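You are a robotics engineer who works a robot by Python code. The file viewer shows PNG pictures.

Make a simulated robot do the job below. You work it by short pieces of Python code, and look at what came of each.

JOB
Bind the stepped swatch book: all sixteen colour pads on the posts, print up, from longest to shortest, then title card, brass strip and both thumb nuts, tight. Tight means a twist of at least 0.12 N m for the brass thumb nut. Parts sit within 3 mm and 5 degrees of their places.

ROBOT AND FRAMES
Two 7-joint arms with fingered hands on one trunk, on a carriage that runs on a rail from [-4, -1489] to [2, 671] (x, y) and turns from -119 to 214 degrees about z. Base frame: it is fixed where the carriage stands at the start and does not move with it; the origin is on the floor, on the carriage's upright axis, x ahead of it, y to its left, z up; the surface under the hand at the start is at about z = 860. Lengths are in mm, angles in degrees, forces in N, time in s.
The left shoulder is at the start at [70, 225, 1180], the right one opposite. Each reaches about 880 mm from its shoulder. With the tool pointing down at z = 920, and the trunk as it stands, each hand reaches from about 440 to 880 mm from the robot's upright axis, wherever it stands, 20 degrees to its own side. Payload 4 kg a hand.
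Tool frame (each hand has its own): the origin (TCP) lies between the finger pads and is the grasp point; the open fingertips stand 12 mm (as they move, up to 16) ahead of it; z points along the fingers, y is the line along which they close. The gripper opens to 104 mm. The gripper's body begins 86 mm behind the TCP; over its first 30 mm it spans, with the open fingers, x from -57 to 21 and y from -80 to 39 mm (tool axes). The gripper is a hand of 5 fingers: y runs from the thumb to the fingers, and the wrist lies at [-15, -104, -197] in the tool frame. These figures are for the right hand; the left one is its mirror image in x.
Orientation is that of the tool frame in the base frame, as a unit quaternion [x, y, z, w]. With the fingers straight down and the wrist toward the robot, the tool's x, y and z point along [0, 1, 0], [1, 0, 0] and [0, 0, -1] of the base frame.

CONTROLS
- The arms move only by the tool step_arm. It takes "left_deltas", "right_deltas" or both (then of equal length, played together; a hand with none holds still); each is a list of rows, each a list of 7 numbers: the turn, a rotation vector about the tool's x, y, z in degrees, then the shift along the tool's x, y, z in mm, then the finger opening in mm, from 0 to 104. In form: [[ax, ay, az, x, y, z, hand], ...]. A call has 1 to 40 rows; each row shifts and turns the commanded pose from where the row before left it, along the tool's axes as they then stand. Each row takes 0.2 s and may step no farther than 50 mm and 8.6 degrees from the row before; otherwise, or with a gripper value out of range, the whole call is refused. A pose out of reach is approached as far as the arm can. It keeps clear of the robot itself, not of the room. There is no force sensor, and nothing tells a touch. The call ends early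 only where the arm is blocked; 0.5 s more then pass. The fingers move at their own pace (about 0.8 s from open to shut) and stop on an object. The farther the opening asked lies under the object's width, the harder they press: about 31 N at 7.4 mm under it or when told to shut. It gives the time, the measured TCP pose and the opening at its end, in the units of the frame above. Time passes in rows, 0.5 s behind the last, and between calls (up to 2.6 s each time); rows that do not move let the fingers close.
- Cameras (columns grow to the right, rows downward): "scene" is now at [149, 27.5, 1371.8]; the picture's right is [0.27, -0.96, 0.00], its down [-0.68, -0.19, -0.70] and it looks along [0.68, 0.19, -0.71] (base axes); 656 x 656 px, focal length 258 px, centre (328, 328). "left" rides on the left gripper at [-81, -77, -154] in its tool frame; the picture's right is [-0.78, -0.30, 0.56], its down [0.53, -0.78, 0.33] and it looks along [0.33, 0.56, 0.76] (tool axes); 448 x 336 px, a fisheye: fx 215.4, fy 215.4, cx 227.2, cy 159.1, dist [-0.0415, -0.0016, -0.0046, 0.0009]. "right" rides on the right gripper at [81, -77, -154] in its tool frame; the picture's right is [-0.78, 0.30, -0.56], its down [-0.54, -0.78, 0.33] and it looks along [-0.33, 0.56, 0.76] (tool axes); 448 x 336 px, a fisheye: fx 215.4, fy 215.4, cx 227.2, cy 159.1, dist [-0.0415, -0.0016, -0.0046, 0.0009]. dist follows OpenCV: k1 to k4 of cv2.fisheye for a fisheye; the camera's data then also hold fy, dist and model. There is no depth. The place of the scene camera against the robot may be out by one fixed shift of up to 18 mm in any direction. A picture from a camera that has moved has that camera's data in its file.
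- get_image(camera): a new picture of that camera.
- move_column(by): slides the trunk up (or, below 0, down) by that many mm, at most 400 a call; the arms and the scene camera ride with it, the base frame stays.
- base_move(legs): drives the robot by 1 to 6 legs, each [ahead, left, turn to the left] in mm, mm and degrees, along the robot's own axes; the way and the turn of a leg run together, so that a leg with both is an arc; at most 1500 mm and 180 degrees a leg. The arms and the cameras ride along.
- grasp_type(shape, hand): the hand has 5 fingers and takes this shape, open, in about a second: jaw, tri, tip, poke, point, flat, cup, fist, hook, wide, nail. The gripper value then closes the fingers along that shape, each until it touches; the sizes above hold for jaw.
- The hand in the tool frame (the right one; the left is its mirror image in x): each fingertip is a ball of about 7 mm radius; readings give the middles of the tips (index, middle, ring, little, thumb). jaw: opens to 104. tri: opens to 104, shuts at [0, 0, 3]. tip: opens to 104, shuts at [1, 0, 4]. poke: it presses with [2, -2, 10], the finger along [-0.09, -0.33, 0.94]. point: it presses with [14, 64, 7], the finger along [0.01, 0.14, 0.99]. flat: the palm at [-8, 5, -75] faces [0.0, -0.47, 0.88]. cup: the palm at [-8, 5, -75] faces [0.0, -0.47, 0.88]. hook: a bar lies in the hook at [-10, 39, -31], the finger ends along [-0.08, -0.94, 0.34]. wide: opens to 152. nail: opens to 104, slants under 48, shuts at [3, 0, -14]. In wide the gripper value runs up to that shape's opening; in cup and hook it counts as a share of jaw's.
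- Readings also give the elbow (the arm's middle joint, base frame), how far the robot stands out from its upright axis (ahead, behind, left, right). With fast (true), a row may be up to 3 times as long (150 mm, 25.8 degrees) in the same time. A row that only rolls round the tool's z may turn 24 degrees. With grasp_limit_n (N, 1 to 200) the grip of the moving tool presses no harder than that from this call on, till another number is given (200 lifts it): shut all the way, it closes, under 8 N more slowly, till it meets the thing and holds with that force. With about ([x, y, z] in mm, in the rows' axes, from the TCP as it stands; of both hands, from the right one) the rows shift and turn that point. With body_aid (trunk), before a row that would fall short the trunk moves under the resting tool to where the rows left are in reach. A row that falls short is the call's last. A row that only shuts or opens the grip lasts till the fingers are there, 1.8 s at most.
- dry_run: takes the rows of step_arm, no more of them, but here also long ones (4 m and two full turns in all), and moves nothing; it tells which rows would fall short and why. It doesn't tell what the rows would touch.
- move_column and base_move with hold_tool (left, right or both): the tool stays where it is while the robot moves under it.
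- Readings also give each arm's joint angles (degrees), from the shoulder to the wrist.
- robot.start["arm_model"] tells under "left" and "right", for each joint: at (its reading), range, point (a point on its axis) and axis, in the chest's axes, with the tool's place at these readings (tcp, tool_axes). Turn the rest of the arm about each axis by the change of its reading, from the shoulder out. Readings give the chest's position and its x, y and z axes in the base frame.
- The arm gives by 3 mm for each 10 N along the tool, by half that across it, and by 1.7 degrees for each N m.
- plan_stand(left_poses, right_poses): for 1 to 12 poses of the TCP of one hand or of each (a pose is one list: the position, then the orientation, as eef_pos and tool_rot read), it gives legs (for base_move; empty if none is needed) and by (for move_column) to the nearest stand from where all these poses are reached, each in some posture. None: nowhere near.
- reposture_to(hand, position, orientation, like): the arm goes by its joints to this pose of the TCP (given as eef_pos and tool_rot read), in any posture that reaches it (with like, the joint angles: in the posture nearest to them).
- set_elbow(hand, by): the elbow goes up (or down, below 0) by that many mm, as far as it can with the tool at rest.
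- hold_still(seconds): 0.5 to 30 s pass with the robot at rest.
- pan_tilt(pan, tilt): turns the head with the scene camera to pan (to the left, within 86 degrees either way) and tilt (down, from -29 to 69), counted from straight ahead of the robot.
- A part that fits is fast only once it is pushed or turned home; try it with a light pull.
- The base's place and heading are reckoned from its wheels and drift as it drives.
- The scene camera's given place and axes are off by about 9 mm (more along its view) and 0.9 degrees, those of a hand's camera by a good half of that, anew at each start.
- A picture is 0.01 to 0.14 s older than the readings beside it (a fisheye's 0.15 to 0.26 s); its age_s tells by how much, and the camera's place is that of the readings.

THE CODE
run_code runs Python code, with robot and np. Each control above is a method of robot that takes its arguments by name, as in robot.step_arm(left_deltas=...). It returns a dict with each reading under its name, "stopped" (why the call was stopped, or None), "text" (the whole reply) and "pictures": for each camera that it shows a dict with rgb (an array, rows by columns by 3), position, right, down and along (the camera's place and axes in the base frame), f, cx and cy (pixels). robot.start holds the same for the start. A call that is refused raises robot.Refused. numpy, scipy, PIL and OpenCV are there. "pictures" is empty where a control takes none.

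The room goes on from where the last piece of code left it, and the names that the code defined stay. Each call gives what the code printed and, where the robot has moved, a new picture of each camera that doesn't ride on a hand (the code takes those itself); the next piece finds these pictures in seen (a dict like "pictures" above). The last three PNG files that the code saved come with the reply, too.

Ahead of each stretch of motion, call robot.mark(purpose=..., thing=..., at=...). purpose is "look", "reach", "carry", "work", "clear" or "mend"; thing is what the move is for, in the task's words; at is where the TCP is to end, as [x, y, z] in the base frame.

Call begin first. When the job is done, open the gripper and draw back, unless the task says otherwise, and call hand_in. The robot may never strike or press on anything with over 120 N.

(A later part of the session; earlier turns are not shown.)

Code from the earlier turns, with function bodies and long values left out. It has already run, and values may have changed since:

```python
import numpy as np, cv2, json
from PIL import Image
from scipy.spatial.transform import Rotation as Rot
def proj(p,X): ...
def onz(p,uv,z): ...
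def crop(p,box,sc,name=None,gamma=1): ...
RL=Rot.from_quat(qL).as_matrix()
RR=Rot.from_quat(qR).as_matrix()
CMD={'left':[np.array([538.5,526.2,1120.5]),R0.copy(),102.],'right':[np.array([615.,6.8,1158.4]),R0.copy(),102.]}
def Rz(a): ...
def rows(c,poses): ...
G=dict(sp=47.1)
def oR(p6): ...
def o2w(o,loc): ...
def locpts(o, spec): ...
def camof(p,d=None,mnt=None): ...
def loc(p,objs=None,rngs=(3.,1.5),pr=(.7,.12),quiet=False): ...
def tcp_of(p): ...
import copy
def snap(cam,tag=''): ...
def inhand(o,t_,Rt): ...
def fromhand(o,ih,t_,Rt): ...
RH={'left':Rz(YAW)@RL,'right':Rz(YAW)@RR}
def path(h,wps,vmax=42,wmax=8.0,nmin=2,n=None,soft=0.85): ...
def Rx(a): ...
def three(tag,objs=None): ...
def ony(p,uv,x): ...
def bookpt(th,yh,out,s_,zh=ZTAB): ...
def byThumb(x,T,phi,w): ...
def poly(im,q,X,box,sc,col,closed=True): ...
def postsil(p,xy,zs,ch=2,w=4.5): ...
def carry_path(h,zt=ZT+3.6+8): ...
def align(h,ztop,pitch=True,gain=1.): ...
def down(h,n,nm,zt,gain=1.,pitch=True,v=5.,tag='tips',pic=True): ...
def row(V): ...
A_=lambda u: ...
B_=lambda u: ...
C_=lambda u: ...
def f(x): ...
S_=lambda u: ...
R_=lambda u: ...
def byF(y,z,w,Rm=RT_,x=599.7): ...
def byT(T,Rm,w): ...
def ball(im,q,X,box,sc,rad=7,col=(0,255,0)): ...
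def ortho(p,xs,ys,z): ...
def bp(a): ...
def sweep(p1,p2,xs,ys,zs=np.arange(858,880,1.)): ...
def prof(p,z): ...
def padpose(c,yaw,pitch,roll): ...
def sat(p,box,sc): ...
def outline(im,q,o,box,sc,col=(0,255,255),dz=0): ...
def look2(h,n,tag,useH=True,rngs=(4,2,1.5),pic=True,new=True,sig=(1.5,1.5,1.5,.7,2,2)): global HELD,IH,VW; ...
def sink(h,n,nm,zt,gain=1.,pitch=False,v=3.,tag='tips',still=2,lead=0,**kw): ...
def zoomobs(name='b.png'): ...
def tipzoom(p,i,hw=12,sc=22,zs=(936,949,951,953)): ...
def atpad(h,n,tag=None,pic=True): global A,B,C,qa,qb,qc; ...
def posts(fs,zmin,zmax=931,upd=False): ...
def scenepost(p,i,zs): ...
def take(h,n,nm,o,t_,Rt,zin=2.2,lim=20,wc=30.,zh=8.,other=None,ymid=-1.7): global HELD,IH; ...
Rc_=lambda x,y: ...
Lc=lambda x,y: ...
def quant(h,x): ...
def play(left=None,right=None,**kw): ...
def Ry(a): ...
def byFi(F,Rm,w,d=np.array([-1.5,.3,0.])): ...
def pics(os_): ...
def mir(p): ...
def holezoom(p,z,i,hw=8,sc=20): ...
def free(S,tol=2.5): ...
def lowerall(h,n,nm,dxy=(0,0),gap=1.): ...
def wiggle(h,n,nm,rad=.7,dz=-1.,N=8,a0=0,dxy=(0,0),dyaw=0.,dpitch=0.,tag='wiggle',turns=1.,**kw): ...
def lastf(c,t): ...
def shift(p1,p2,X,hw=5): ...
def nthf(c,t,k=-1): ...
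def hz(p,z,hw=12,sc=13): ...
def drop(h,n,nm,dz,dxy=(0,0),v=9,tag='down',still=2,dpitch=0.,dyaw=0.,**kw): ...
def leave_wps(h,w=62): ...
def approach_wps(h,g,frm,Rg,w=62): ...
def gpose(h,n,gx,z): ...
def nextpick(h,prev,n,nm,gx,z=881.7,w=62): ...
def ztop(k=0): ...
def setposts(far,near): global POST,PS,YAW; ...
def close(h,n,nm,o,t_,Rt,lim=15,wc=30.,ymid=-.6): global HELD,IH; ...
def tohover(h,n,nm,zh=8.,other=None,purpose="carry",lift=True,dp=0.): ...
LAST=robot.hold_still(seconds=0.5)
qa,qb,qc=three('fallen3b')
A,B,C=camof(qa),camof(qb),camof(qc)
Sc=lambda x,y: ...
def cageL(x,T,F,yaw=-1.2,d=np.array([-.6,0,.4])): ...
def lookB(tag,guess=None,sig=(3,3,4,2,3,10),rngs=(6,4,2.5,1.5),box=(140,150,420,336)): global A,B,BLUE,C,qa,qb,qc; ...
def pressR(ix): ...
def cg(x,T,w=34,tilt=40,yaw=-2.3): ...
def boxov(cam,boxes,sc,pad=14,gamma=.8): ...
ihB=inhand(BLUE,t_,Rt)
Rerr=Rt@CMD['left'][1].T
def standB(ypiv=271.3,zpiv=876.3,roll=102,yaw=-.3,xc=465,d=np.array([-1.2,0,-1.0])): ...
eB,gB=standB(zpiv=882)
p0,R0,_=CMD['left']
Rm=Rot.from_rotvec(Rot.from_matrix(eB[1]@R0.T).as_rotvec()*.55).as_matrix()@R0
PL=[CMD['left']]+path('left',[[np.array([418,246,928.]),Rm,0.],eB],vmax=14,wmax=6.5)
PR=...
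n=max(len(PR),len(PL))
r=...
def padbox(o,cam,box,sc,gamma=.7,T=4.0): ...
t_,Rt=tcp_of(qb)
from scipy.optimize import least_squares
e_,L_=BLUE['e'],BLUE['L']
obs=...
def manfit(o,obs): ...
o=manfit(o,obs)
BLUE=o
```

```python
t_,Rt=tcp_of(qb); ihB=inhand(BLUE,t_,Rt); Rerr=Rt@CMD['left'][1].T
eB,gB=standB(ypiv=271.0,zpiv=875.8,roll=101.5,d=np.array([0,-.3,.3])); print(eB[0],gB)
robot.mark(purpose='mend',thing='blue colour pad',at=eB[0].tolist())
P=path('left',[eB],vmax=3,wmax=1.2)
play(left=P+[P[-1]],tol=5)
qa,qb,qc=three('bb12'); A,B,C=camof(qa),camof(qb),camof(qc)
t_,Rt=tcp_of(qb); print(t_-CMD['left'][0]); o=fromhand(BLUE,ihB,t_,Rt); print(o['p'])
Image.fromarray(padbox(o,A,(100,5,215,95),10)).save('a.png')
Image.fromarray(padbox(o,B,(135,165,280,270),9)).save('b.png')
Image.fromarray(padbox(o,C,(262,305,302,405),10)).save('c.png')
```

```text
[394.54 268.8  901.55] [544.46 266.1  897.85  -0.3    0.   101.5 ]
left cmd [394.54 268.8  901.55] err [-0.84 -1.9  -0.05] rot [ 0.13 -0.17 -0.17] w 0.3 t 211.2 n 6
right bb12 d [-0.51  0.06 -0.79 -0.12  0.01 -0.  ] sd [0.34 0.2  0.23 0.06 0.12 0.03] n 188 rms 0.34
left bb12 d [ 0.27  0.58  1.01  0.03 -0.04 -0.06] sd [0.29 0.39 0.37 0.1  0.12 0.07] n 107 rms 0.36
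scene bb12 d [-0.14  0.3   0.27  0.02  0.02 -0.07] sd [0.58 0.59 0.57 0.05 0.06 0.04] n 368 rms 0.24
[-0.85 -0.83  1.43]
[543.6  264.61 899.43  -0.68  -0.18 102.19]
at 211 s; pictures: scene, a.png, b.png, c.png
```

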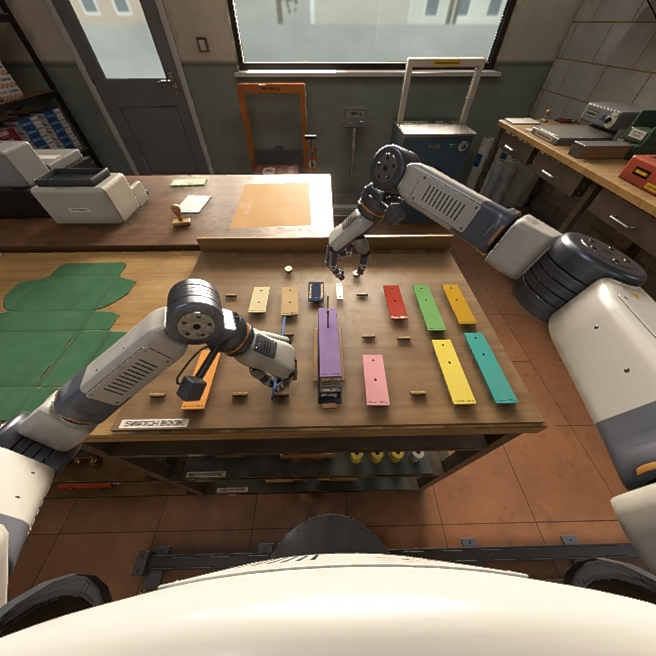

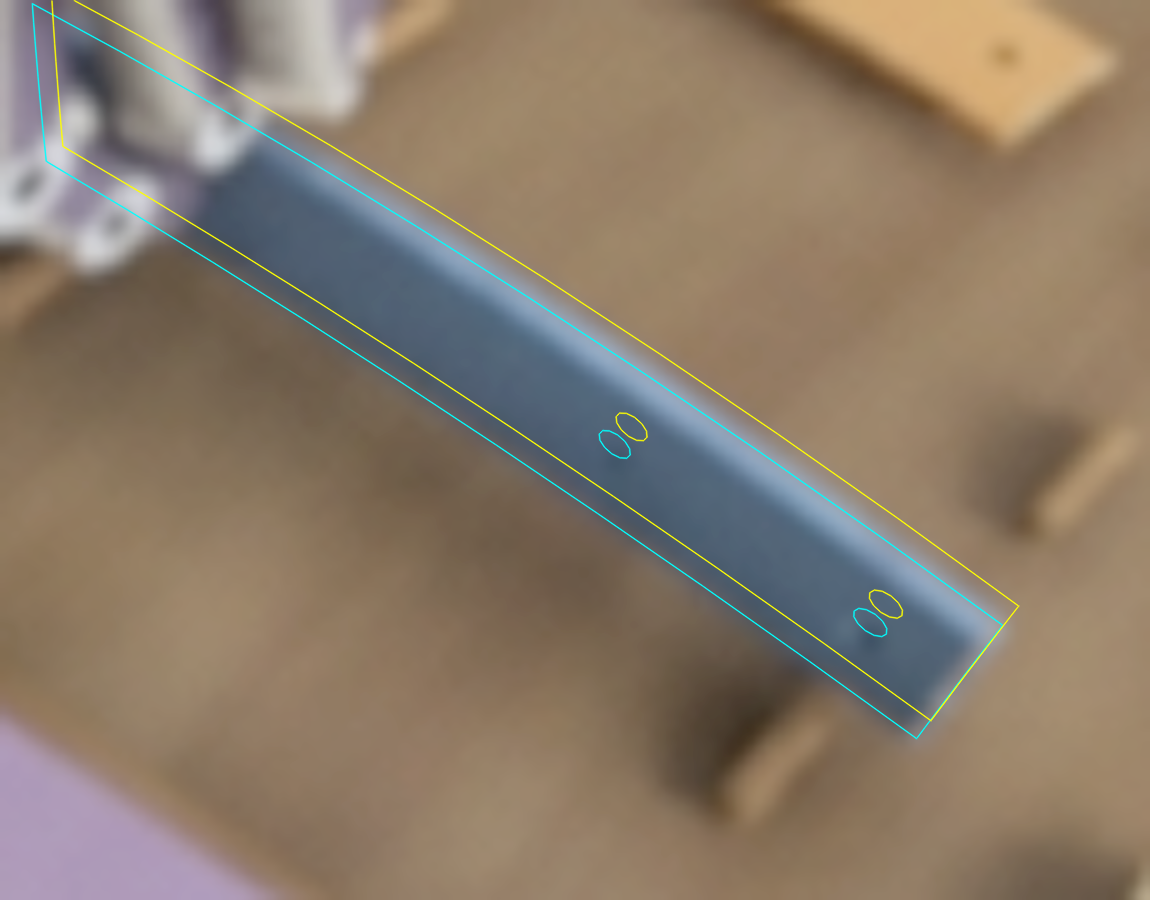

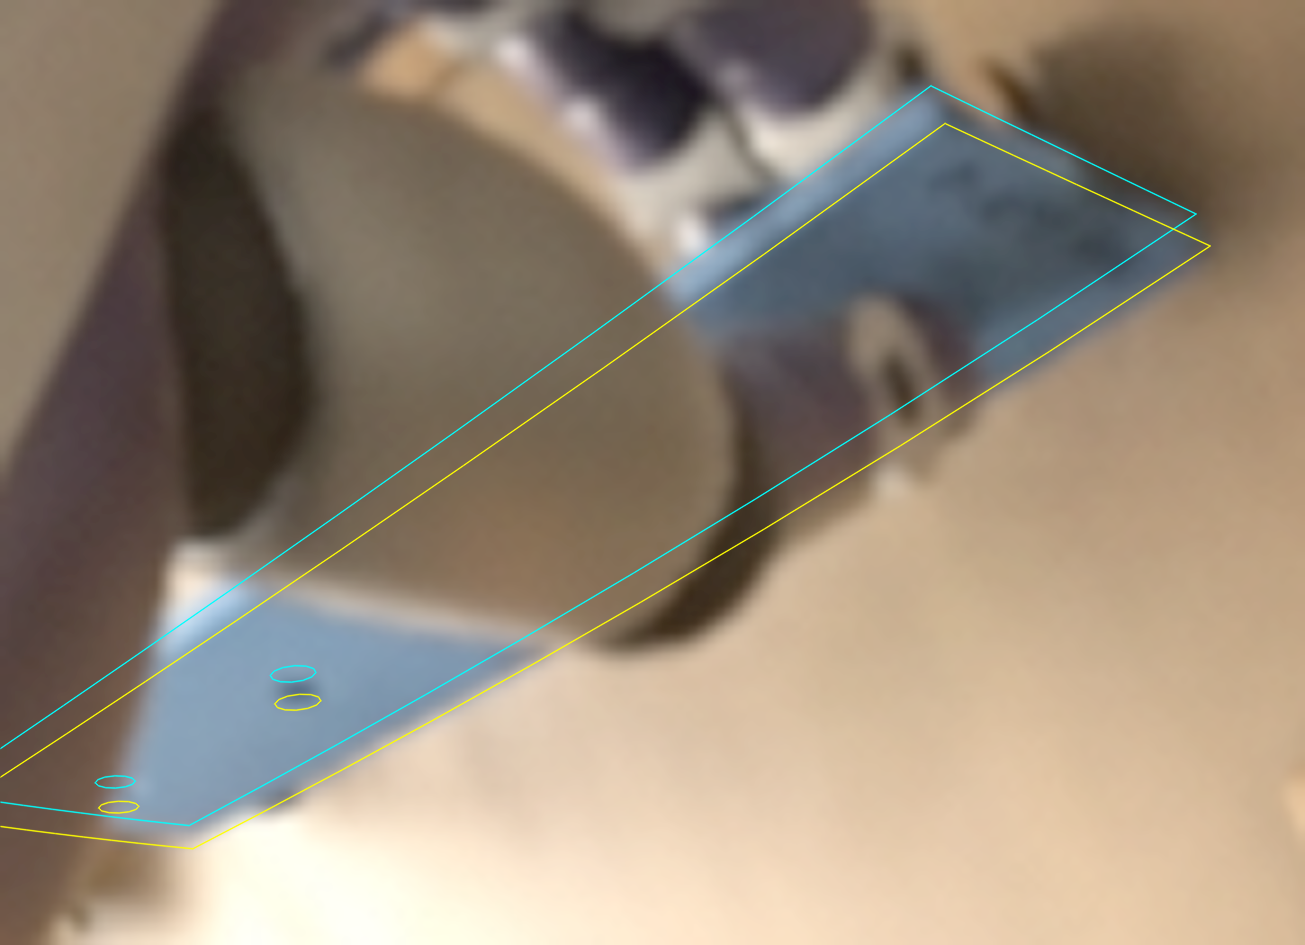

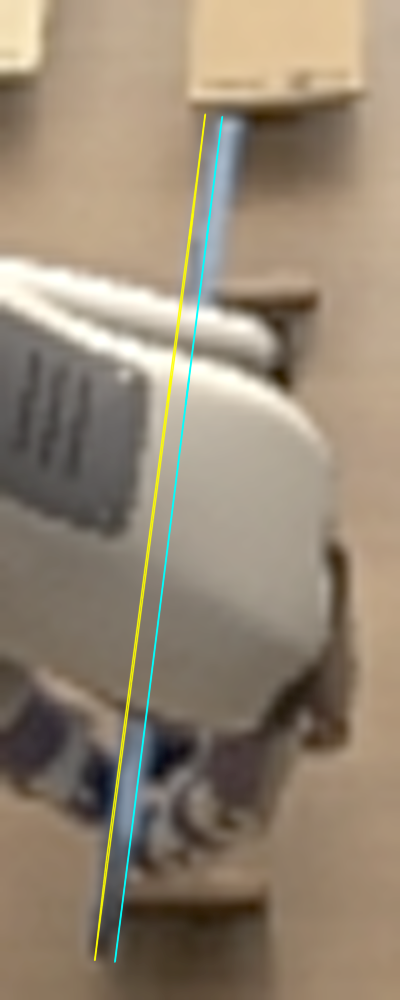

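```python
p0,R0,_=CMD['left']; ty=-R0[:,1]; up=np.array([0,-np.sin(np.radians(14)),np.cos(np.radians(14))])
P=[[p0+[0,0,-.6],R0,0.],[p0+[0,0,-.6]+ty*2.5,R0,6.],[p0+[0,0,-.6]+ty*6.0,R0,15.],[p0+ty*6.3+up*3,R0,15.]]
for s_ in (11,22,35,48,56,58): P.append([p0+ty*6.3+up*s_,R0,15.])
robot.mark(purpose='mend',thing='blue colour pad',at=P[-1][0].tolist())
play(left=P,tol=5)
lookB('bb13',guess=[544.5,247.5,880,-1,0,0],box=(60,100,420,336),sig=(3,4,2,2,2,6))
```

```text
left cmd [394.74 261.   958.71] err [-1.34 -0.1  -0.01] rot [ 0.24 -0.06 -0.15] w 17.8 t 213.5 n 10
right bb13 d [ 0.04  0.36 -0.72 -0.15 -0.05 -0.02] sd [0.33 0.2  0.23 0.06 0.12 0.03] n 188 rms 0.34
left bb13 d [-0.01  0.59 -1.6  -0.03 -0.05 -0.06] sd [0.39 0.39 0.31 0.09 0.11 0.08] n 133 rms 0.36
scene bb13 d [-0.11  0.31 -0.09 -0.    0.01 -0.07] sd [0.56 0.61 0.47 0.05 0.05 0.04] n 368 rms 0.23
off [-1.48  0.62 -1.25]
[[384.01 248.85 951.61]
 [402.44 247.66 951.7 ]
 [394.45 277.78 956.62]]
blue pose [549.77 249.63 883.88  -0.69  -0.17 -11.69] dx [  5.27   1.7    3.64   0.31  -0.17 -11.69] sd [1.66 0.56 0.81 0.49 0.65 1.51]
    right s0:30/0.00 s1:4/0.51 H None []
    left s0:3/-3.19 s1:4/-0.35 s2:2/-0.40 H None []
    scene s1:2/0.70 s2:1/-0.20 s3:1/2.63 H None []
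[[566.13 271.51 879.36]
 [565.57 227.37 888.49]
 [375.02 273.81 878.79]
 [374.46 229.67 887.92]]
at 214 s; pictures: scene, a.png, b.png
```

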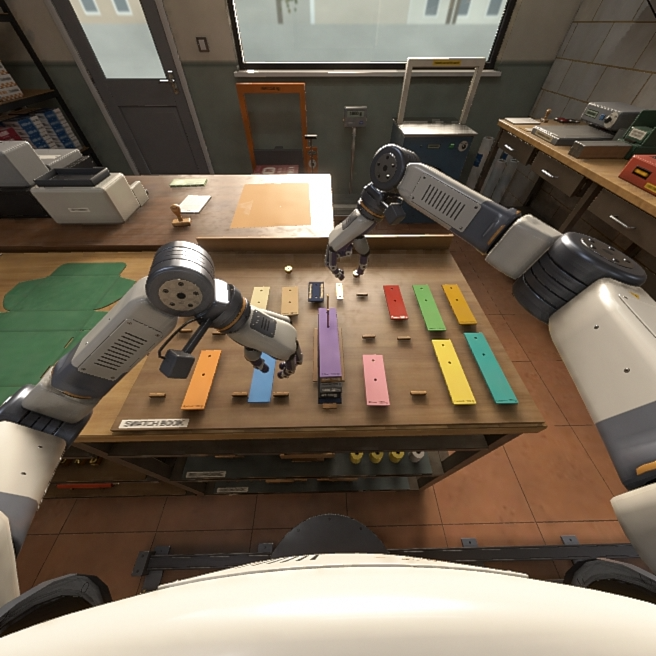

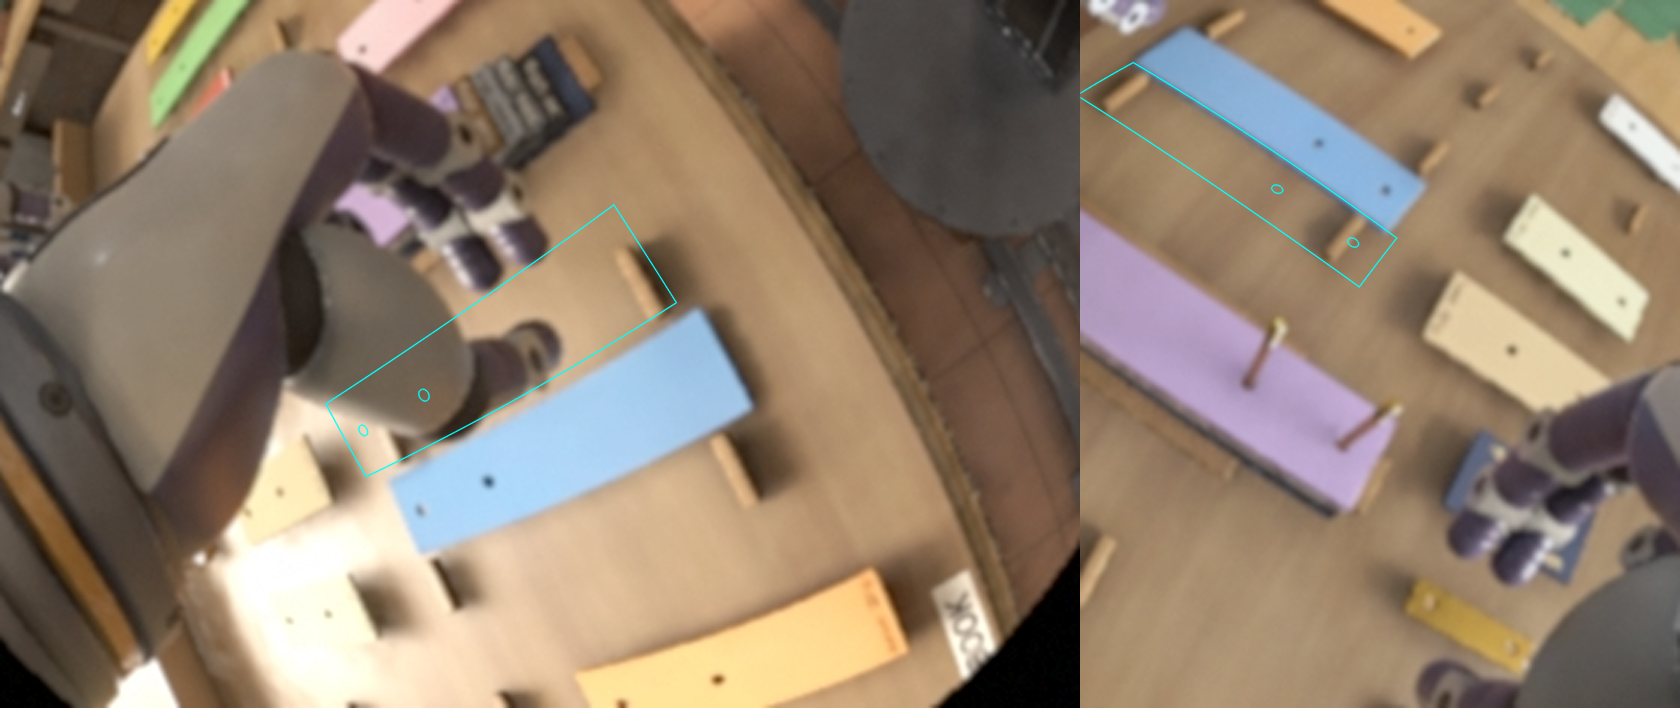

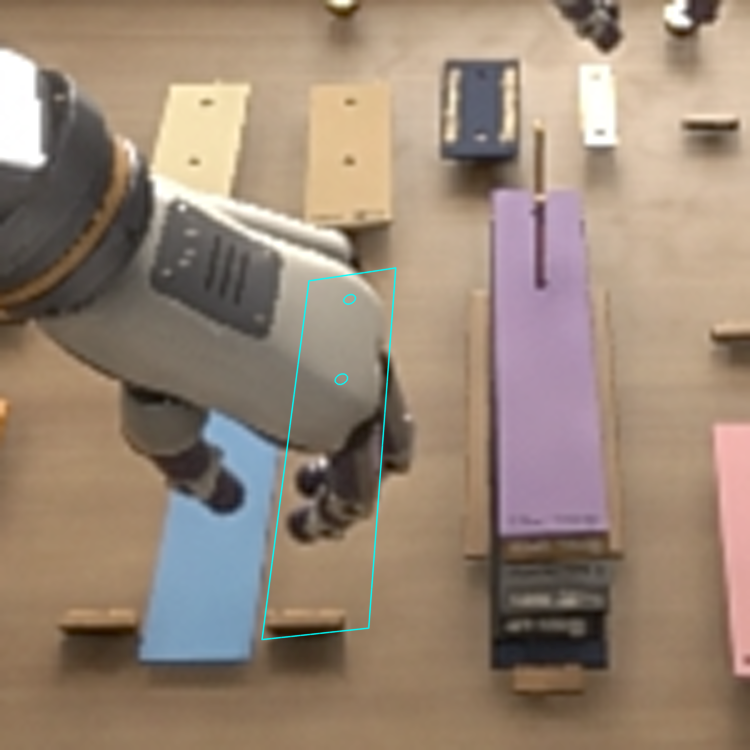

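```python
lookB('bb14',guess=[545,301,872,0,0,0],box=(60,100,420,336),sig=(3,4,2,2,2,3))
print(LAST['left_joint angles'],LAST['right_joint angles'])
for h in('left','right'):
    print(h,[ (j['range']) for j in robot.start['arm_model'][h]['joints']] if 'joints' in robot.start['arm_model'][h] else robot.start['arm_model'][h])
print(LAST['chest position'],LAST['chest axes'],LAST['trunk travel left (down, up)'])
print(onz(C,np.array([[260,431.],[330,431]]),868) if True else '')
```

```text
right bb14 d [ 0.04  0.36 -0.7  -0.15 -0.05 -0.02] sd [0.33 0.2  0.23 0.06 0.12 0.03] n 188 rms 0.34
left bb14 d [-0.1   0.56 -1.57 -0.02 -0.07 -0.05] sd [0.36 0.38 0.31 0.09 0.11 0.07] n 138 rms 0.35
scene bb14 d [-0.1   0.31 -0.1  -0.    0.01 -0.07] sd [0.56 0.61 0.47 0.05 0.05 0.04] n 368 rms 0.23
off [-1.56  0.6  -1.22]
[[383.93 248.83 951.64]
 [402.36 247.64 951.73]
 [394.36 277.76 956.65]]
blue pose [545.17 299.91 872.    -0.56   0.2   -0.27] dx [ 0.17 -0.31  0.28 -0.56  0.2  -0.27] sd [0.37 0.16 0.31 0.15 0.24 0.76]
    right s0:31/-0.10 s1:30/0.36 s2:7/-0.06 s3:7/0.61 H None []
    left s0:28/0.16 s1:9/-0.03 s2:7/0.68 s3:7/0.07 H None []
    scene  H None []
[[561.46 322.28 871.84]
 [561.02 277.21 872.05]
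 [370.35 324.16 872.51]
 [369.91 279.09 872.72]]
[45.9, 37.5, -40.2, 127.8, 78.3, -95.4, -22.3] [84.4, 18.4, -74.8, 60.2, 98.8, -81.2, -49.5]
left {'at': [55.25, 53.19, -14.36, 108.54, 58.3, -106.84, 24.42], 'range': [[-66.0, 170.0], [-23.0, 147.0], [-147.0, 147.0], [2.0, 144.0], [-164.0, 164.0], [-115.0, 115.0], [-172.0, 172.0]], 'point': [[70.0, 155.0, 0.0], [70.0, 225.0, 0.0], [120.2, 306.7, -34.8], [251.7, 494.2, -102.5], [319.0, 468.0, -27.2], [432.5, 381.9, 137.3], [465.6, 381.9, 93.4]], 'axis': [[0.0, -1.0, 0.0], [0.57, 0.0, 0.8216], [-0.4923, -0.8006, 0.3415], [0.4958, -0.5805, -0.6459], [-0.5216, 0.3955, -0.7559], [-0.3301, -0.9106, -0.2487], [-0.6019, 0.0001, 0.7986]], 'slides': [False, False, False, False, False, False, False], 'tcp': [536.9, 366.9, -59.9], 'tool_axes': [[-0.0001, 1.0, -0.0001], [1.0, 0.0001, 0.0001], [0.0001, -0.0001, -1.0]]}
right {'at': [95.15, 35.78, -66.57, 94.58, 64.9, -95.12, 52.42], 'range': [[-66.0, 170.0], [-23.0, 147.0], [-147.0, 147.0], [2.0, 144.0], [-164.0, 164.0], [-115.0, 115.0], [-172.0, 172.0]], 'point': [[70.0, -155.0, 0.0], [70.0, -225.0, 0.0], [152.4, -284.6, 7.4], [354.7, -408.9, 33.7], [415.9, -338.6, 80.6], [509.9, -166.9, 175.6], [543.0, -167.0, 131.7]], 'axis': [[0.0, -1.0, 0.0], [0.0898, 0.0, -0.996], [0.808, -0.5846, 0.0729], [-0.3139, -0.3225, 0.893], [0.4324, 0.7888, 0.4369], [0.6323, -0.6107, 0.4767], [0.6017, -0.0005, -0.7987]], 'slides': [False, False, False, False, False, False, False], 'tcp': [614.4, -152.0, -21.6], 'tool_axes': [[0.0011, 1.0, 0.0003], [1.0, -0.0011, -0.0002], [-0.0002, 0.0003, -1.0]]}
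[1.0, 159.2, 1178.8] [[1.0, -0.0008, 0.0], [0.0008, 1.0, 0.0], [0.0, 0.0, 1.0]] [-675.0, 265.0]
[[312.39 291.18 868.  ]
 [308.74 158.   868.  ]]
at 214 s; pictures: a.png, b.png
```

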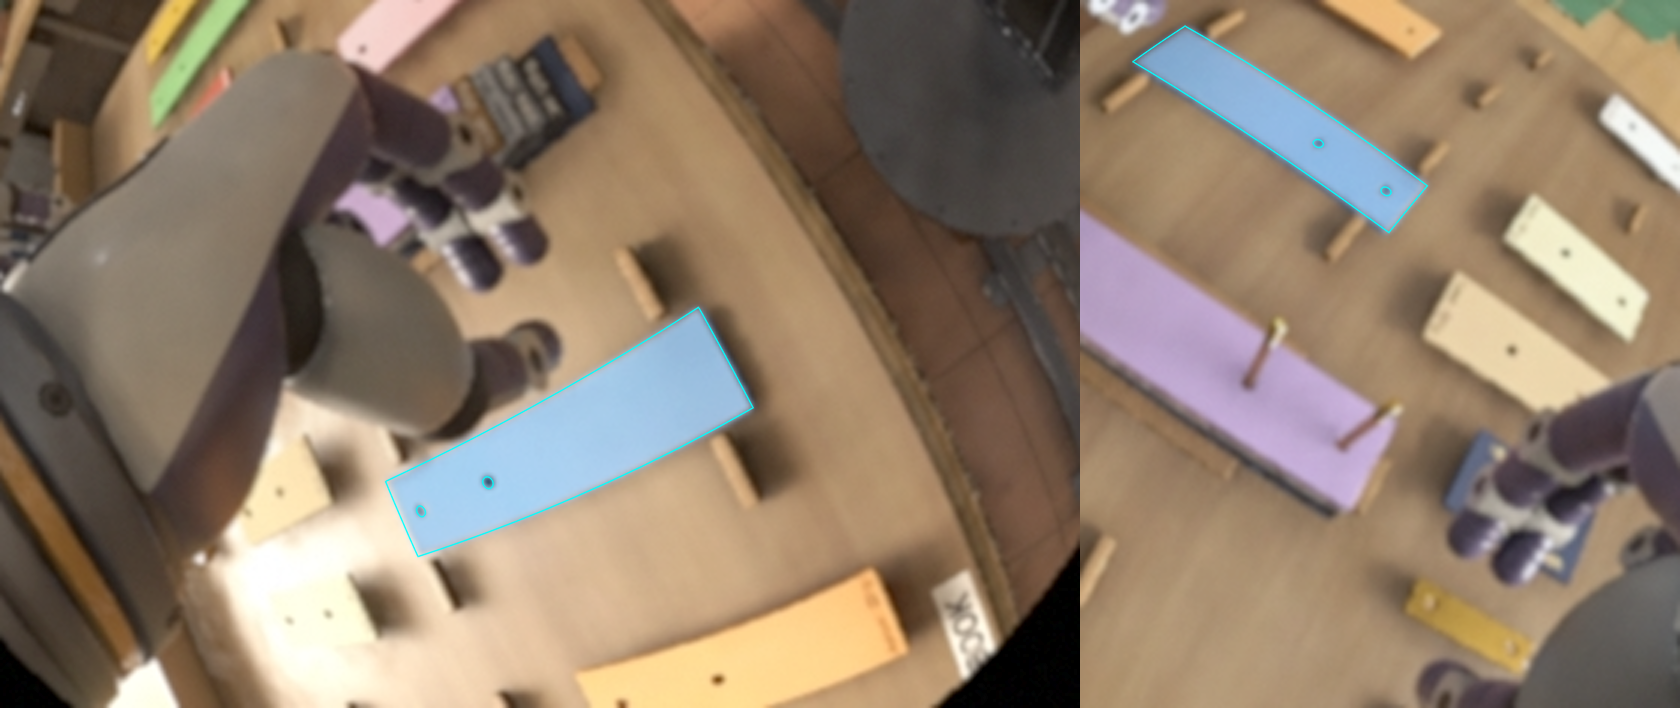

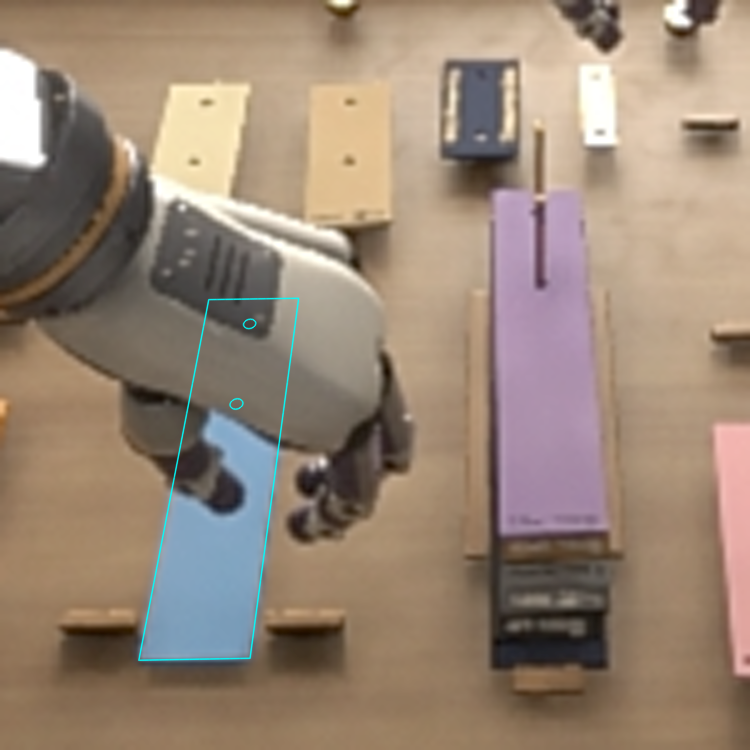

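```python
def dry(h,wps,full=False):
    P=path(h,wps,vmax=48,wmax=8.3,soft=0.)
    try: r=robot.dry_run(**{h+'_deltas':rows(CMD[h],P[:40])})
    except robot.Refused as e: return 'REF '+str(e)
    return r['text'] if full else r['text'].split('\n')[0][:330]
for beta in(0,30,60):
  for X in([470,157,1090],[560,157,1060]):
    print(beta,X)
    print('  L',dry('left',[[np.array([470,290,960.]),RL,40.],[np.array(X,float),Ry(beta)@Rx(-90)@RL,40.]]))
    print('  R',dry('right',[[np.array(X,float),Ry(beta)@Rx(90)@RR,40.]]))
```

```text
0 [470, 157, 1090]
  L every row is in reach
  R every row is in reach
0 [560, 157, 1060]
  L every row is in reach
  R every row is in reach
30 [470, 157, 1090]
  L every row is in reach
  R every row is in reach
30 [560, 157, 1060]
  L every row is in reach
  R every row is in reach
60 [470, 157, 1090]
  L every row is in reach
  R every row is in reach
60 [560, 157, 1060]
  L every row is in reach
  R every row is in reach
at 214 s; pictures: scene
```

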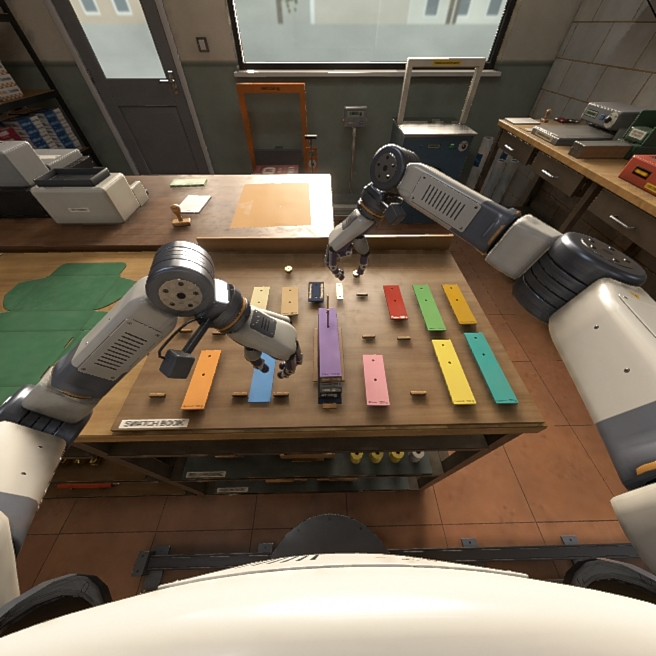

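```python
robot.mark(purpose='mend',thing='blue colour pad',at=[466,300.7,900])
LAST=robot.grasp_type(shape='nail',hand='left'); print(LAST['left_fingertips'],LAST['left_width'],LAST['left_eef_pos'])
CMD['left'][2]=104.
Rn=Rz(-.56)@RL
P=path('left',[[np.array([455,296,930.]),Rn,50.],[np.array([468,300.7,898.]),Rn,50.]],vmax=25,wmax=5)
play(left=P+[P[-1]])
print(LAST['left_fingertips'])
lookB('bb15',box=(120,100,420,336),sig=(3,4,2,2,2,3))
Image.fromarray(np.hstack([crop(qb,(150,120,330,290),5,gamma=.8),crop(qa,(90,0,260,170),5,gamma=.8)])).save('c.png')
crop(qc,(235,315,305,385),12,'b.png',gamma=.8);
```

```text
[[-0.4, 58.2, 2.5], [9.7, -4.6, -45.9], [24.9, -6.1, -55.5], [37.5, -7.4, -62.0], [-0.4, -57.6, 2.3]] 97.3 [393.5, 261.0, 958.5]
left cmd [468.  300.7 898. ] err [-1.  -1.7  1. ] rot [0.23 0.11 0.1 ] w 50.4 t 216.5 n 8
[[-0.3, 30.8, -11.9], [9.0, -4.1, -47.7], [25.2, -6.6, -54.9], [36.0, -9.4, -62.4], [0.0, -32.6, -13.4]]
right bb15 d [ 0.18  0.48 -0.71 -0.14 -0.03 -0.03] sd [0.38 0.21 0.24 0.06 0.14 0.03] n 171 rms 0.35
left bb15 d [ 0.89  0.2   3.58  0.06  0.06 -0.04] sd [0.18 0.2  0.26 0.07 0.12 0.04] n 113 rms 0.53
scene bb15 d [-0.18  0.3  -0.12  0.   -0.   -0.05] sd [0.52 0.6  0.39 0.04 0.05 0.03] n 401 rms 0.24
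off [-1.8  -0.4   2.52]
[[465.68 269.46 912.3 ]
 [475.38 304.15 948.2 ]
 [466.51 332.85 914.04]]
blue pose [545.41 299.85 872.47  -0.65  -0.13  -0.26] dx [ 0.24  0.07  0.01 -0.09 -0.33  0.01] sd [0.21 0.18 0.23 0.16 0.22 0.71]
    right s0:21/-0.04 s1:23/0.27 s2:7/0.08 s3:6/0.36 H None []
    left s0:15/0.50 s1:21/0.03 s3:7/-0.11 H None []
    scene s0:23/0.03 s1:15/0.20 s3:7/0.22 H None []
[[561.74 322.2  872.4 ]
 [561.22 277.13 872.61]
 [370.63 324.38 871.98]
 [370.11 279.31 872.19]]
at 216 s; pictures: scene, a.png, c.png, b.png
```

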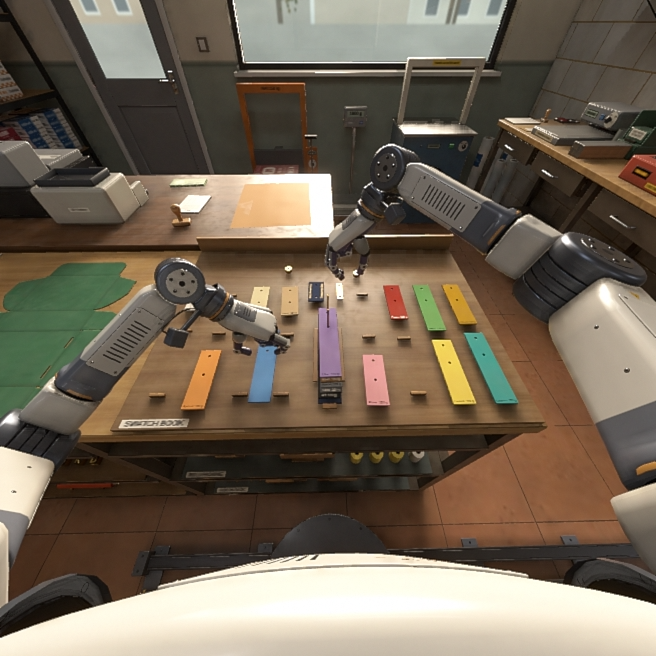

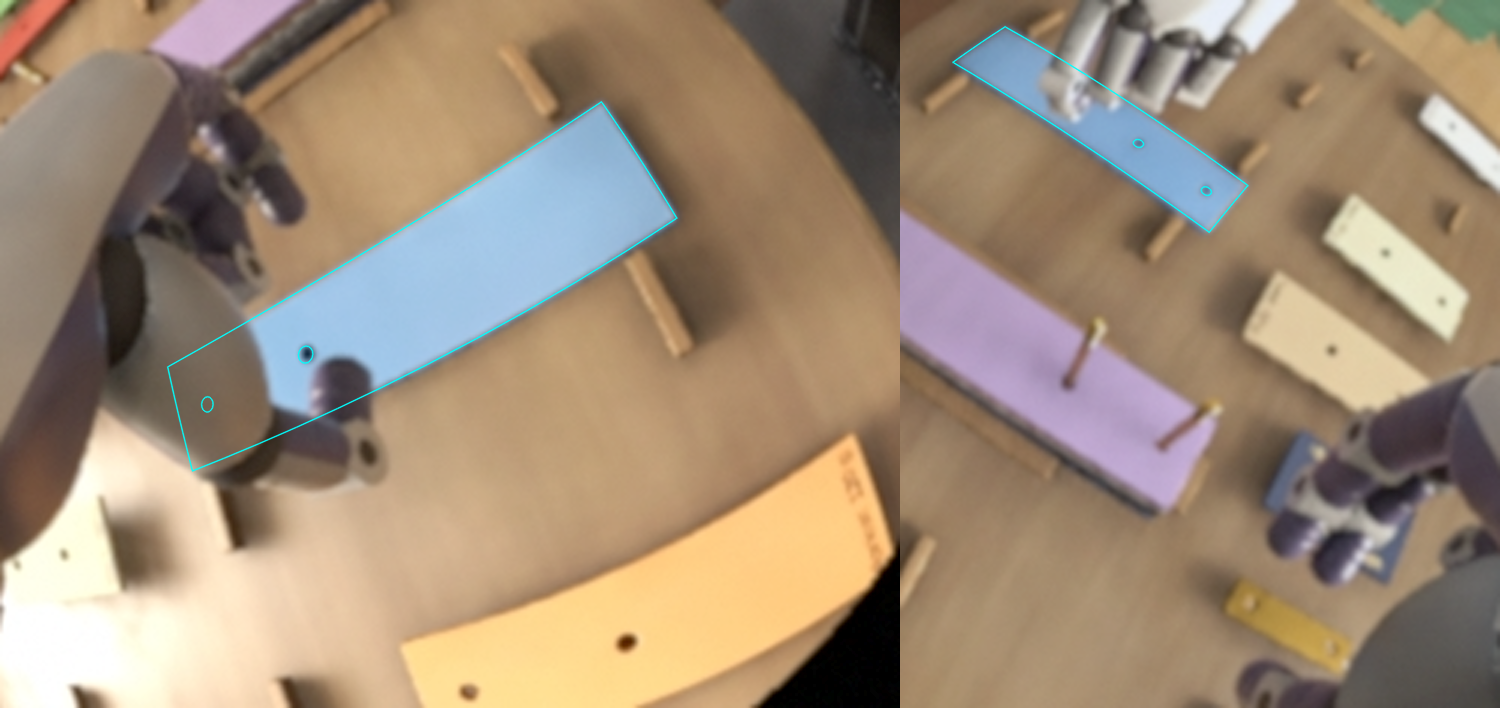

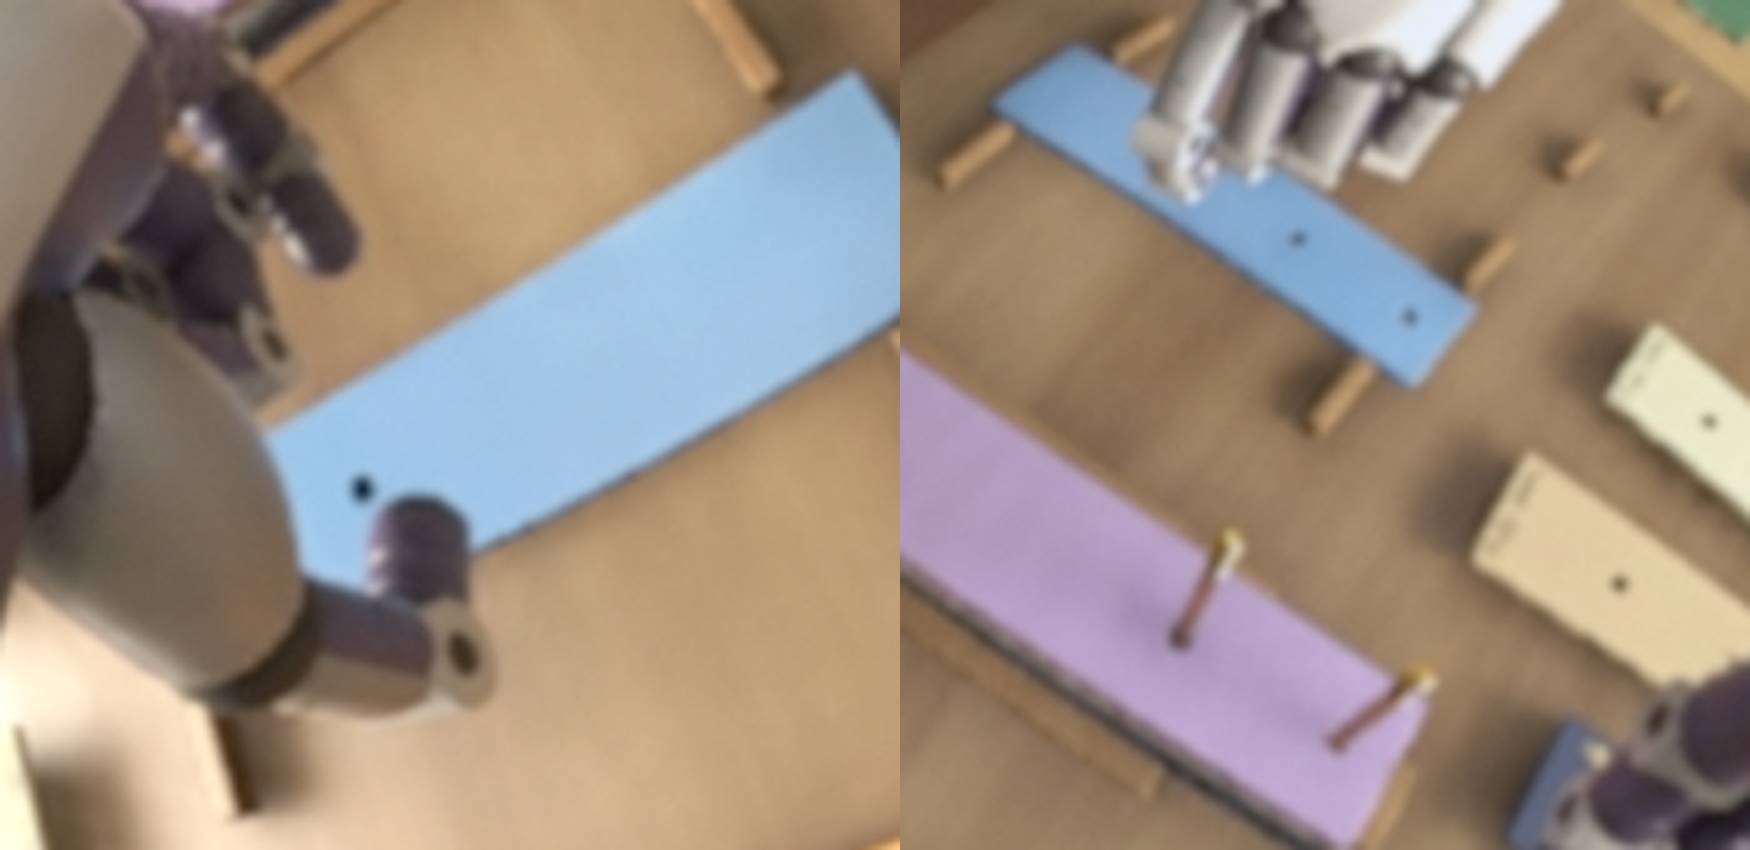

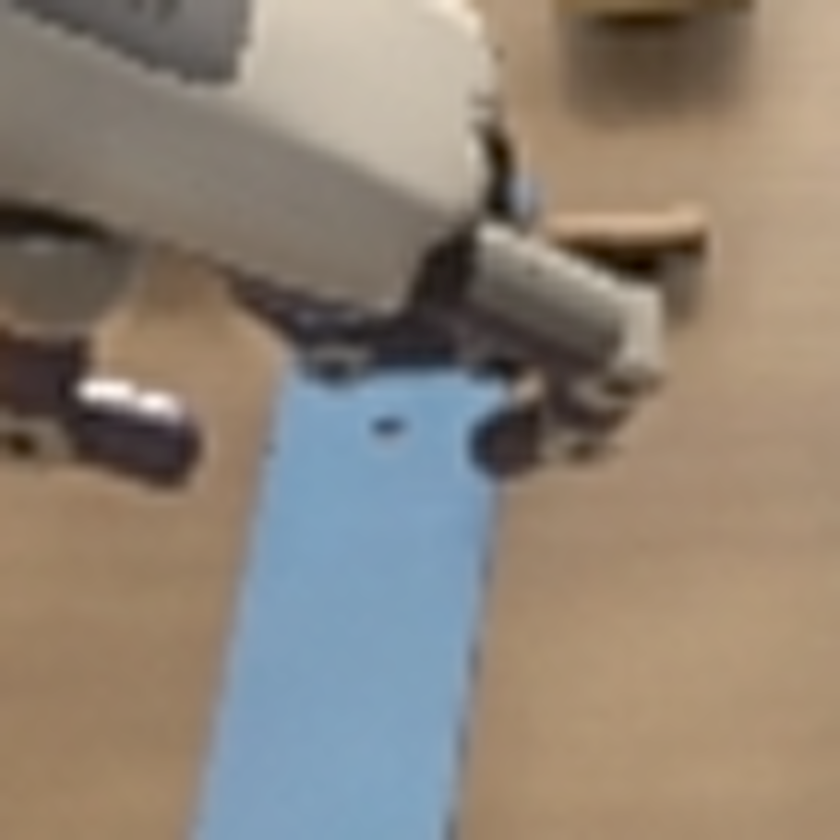

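```python
qb=snap('left','bb16'); loc(qb,pr=(1.,.2)); t_,Rt=tcp_of(qb); print('off',t_-CMD['left'][0])
wl=[[np.array([467.3,300.4,872.]),Rn,53.5],[np.array([467.3,300.4,863.5]),Rn,53.5]]
robot.mark(purpose='mend',thing='blue colour pad',at=wl[-1][0].tolist())
P=path('left',wl,vmax=7)
play(left=P+[P[-1]]*2,tol=6)
print(LAST['left_fingertips'])
lookB('bb17',box=(120,100,420,336),sig=(3,4,2,2,2,3))
Image.fromarray(np.hstack([crop(qb,(150,120,330,290),5,gamma=.8),crop(qa,(90,0,260,170),5,gamma=.8)])).save('c.png')
crop(qc,(235,325,305,395),12,'b.png',gamma=.8);
```

```text
left bb16 d [ 0.88  0.18  3.62  0.07  0.07 -0.04] sd [0.18 0.2  0.27 0.07 0.12 0.04] n 120 rms 0.57
off [-1.81 -0.42  2.55]
left cmd [467.3 300.4 863.5] err [-1.  -1.   3.3] rot [-0.12 -0.11  0.22] w 53.6 t 218.6 n 10
[[-0.1, 33.1, -9.9], [8.8, -3.1, -46.8], [25.2, -6.6, -54.9], [35.6, -8.3, -61.4], [0.1, -33.9, -10.9]]
right bb17 d [-0.26  0.59 -0.81 -0.04  0.06 -0.01] sd [0.38 0.2  0.23 0.06 0.14 0.03] n 172 rms 0.35
left bb17 d [ 0.57 -0.02 -0.01  0.23 -0.02  0.02] sd [0.26 0.21 0.41 0.1  0.15 0.06] n 78 rms 0.42
scene bb17 d [-0.16  0.18 -0.09  0.01 -0.01 -0.06] sd [0.52 0.59 0.4  0.04 0.05 0.04] n 397 rms 0.24
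off [-1.77 -0.41  3.5 ]
[[465.13 266.89 876.89]
 [474.32 302.99 913.81]
 [465.92 333.88 877.92]]
blue pose [545.33 299.51 872.71  -0.75  -0.16   0.63] dx [-0.08 -0.2   0.2  -0.1  -0.03  0.89] sd [0.19 0.27 0.36 0.25 0.31 0.69]
    right s0:14/0.08 s1:16/0.49 s2:4/-0.03 s3:6/0.42 H None []
    left s0:14/0.47 s1:11/0.12 s3:7/-0.17 H None []
    scene s0:18/-0.02 s1:16/0.26 s3:7/0.58 H None []
[[561.7  321.83 873.01]
 [561.11 276.76 872.51]
 [370.59 324.35 872.47]
 [370.   279.28 871.98]]
at 219 s; pictures: scene, a.png, c.png, b.png
```

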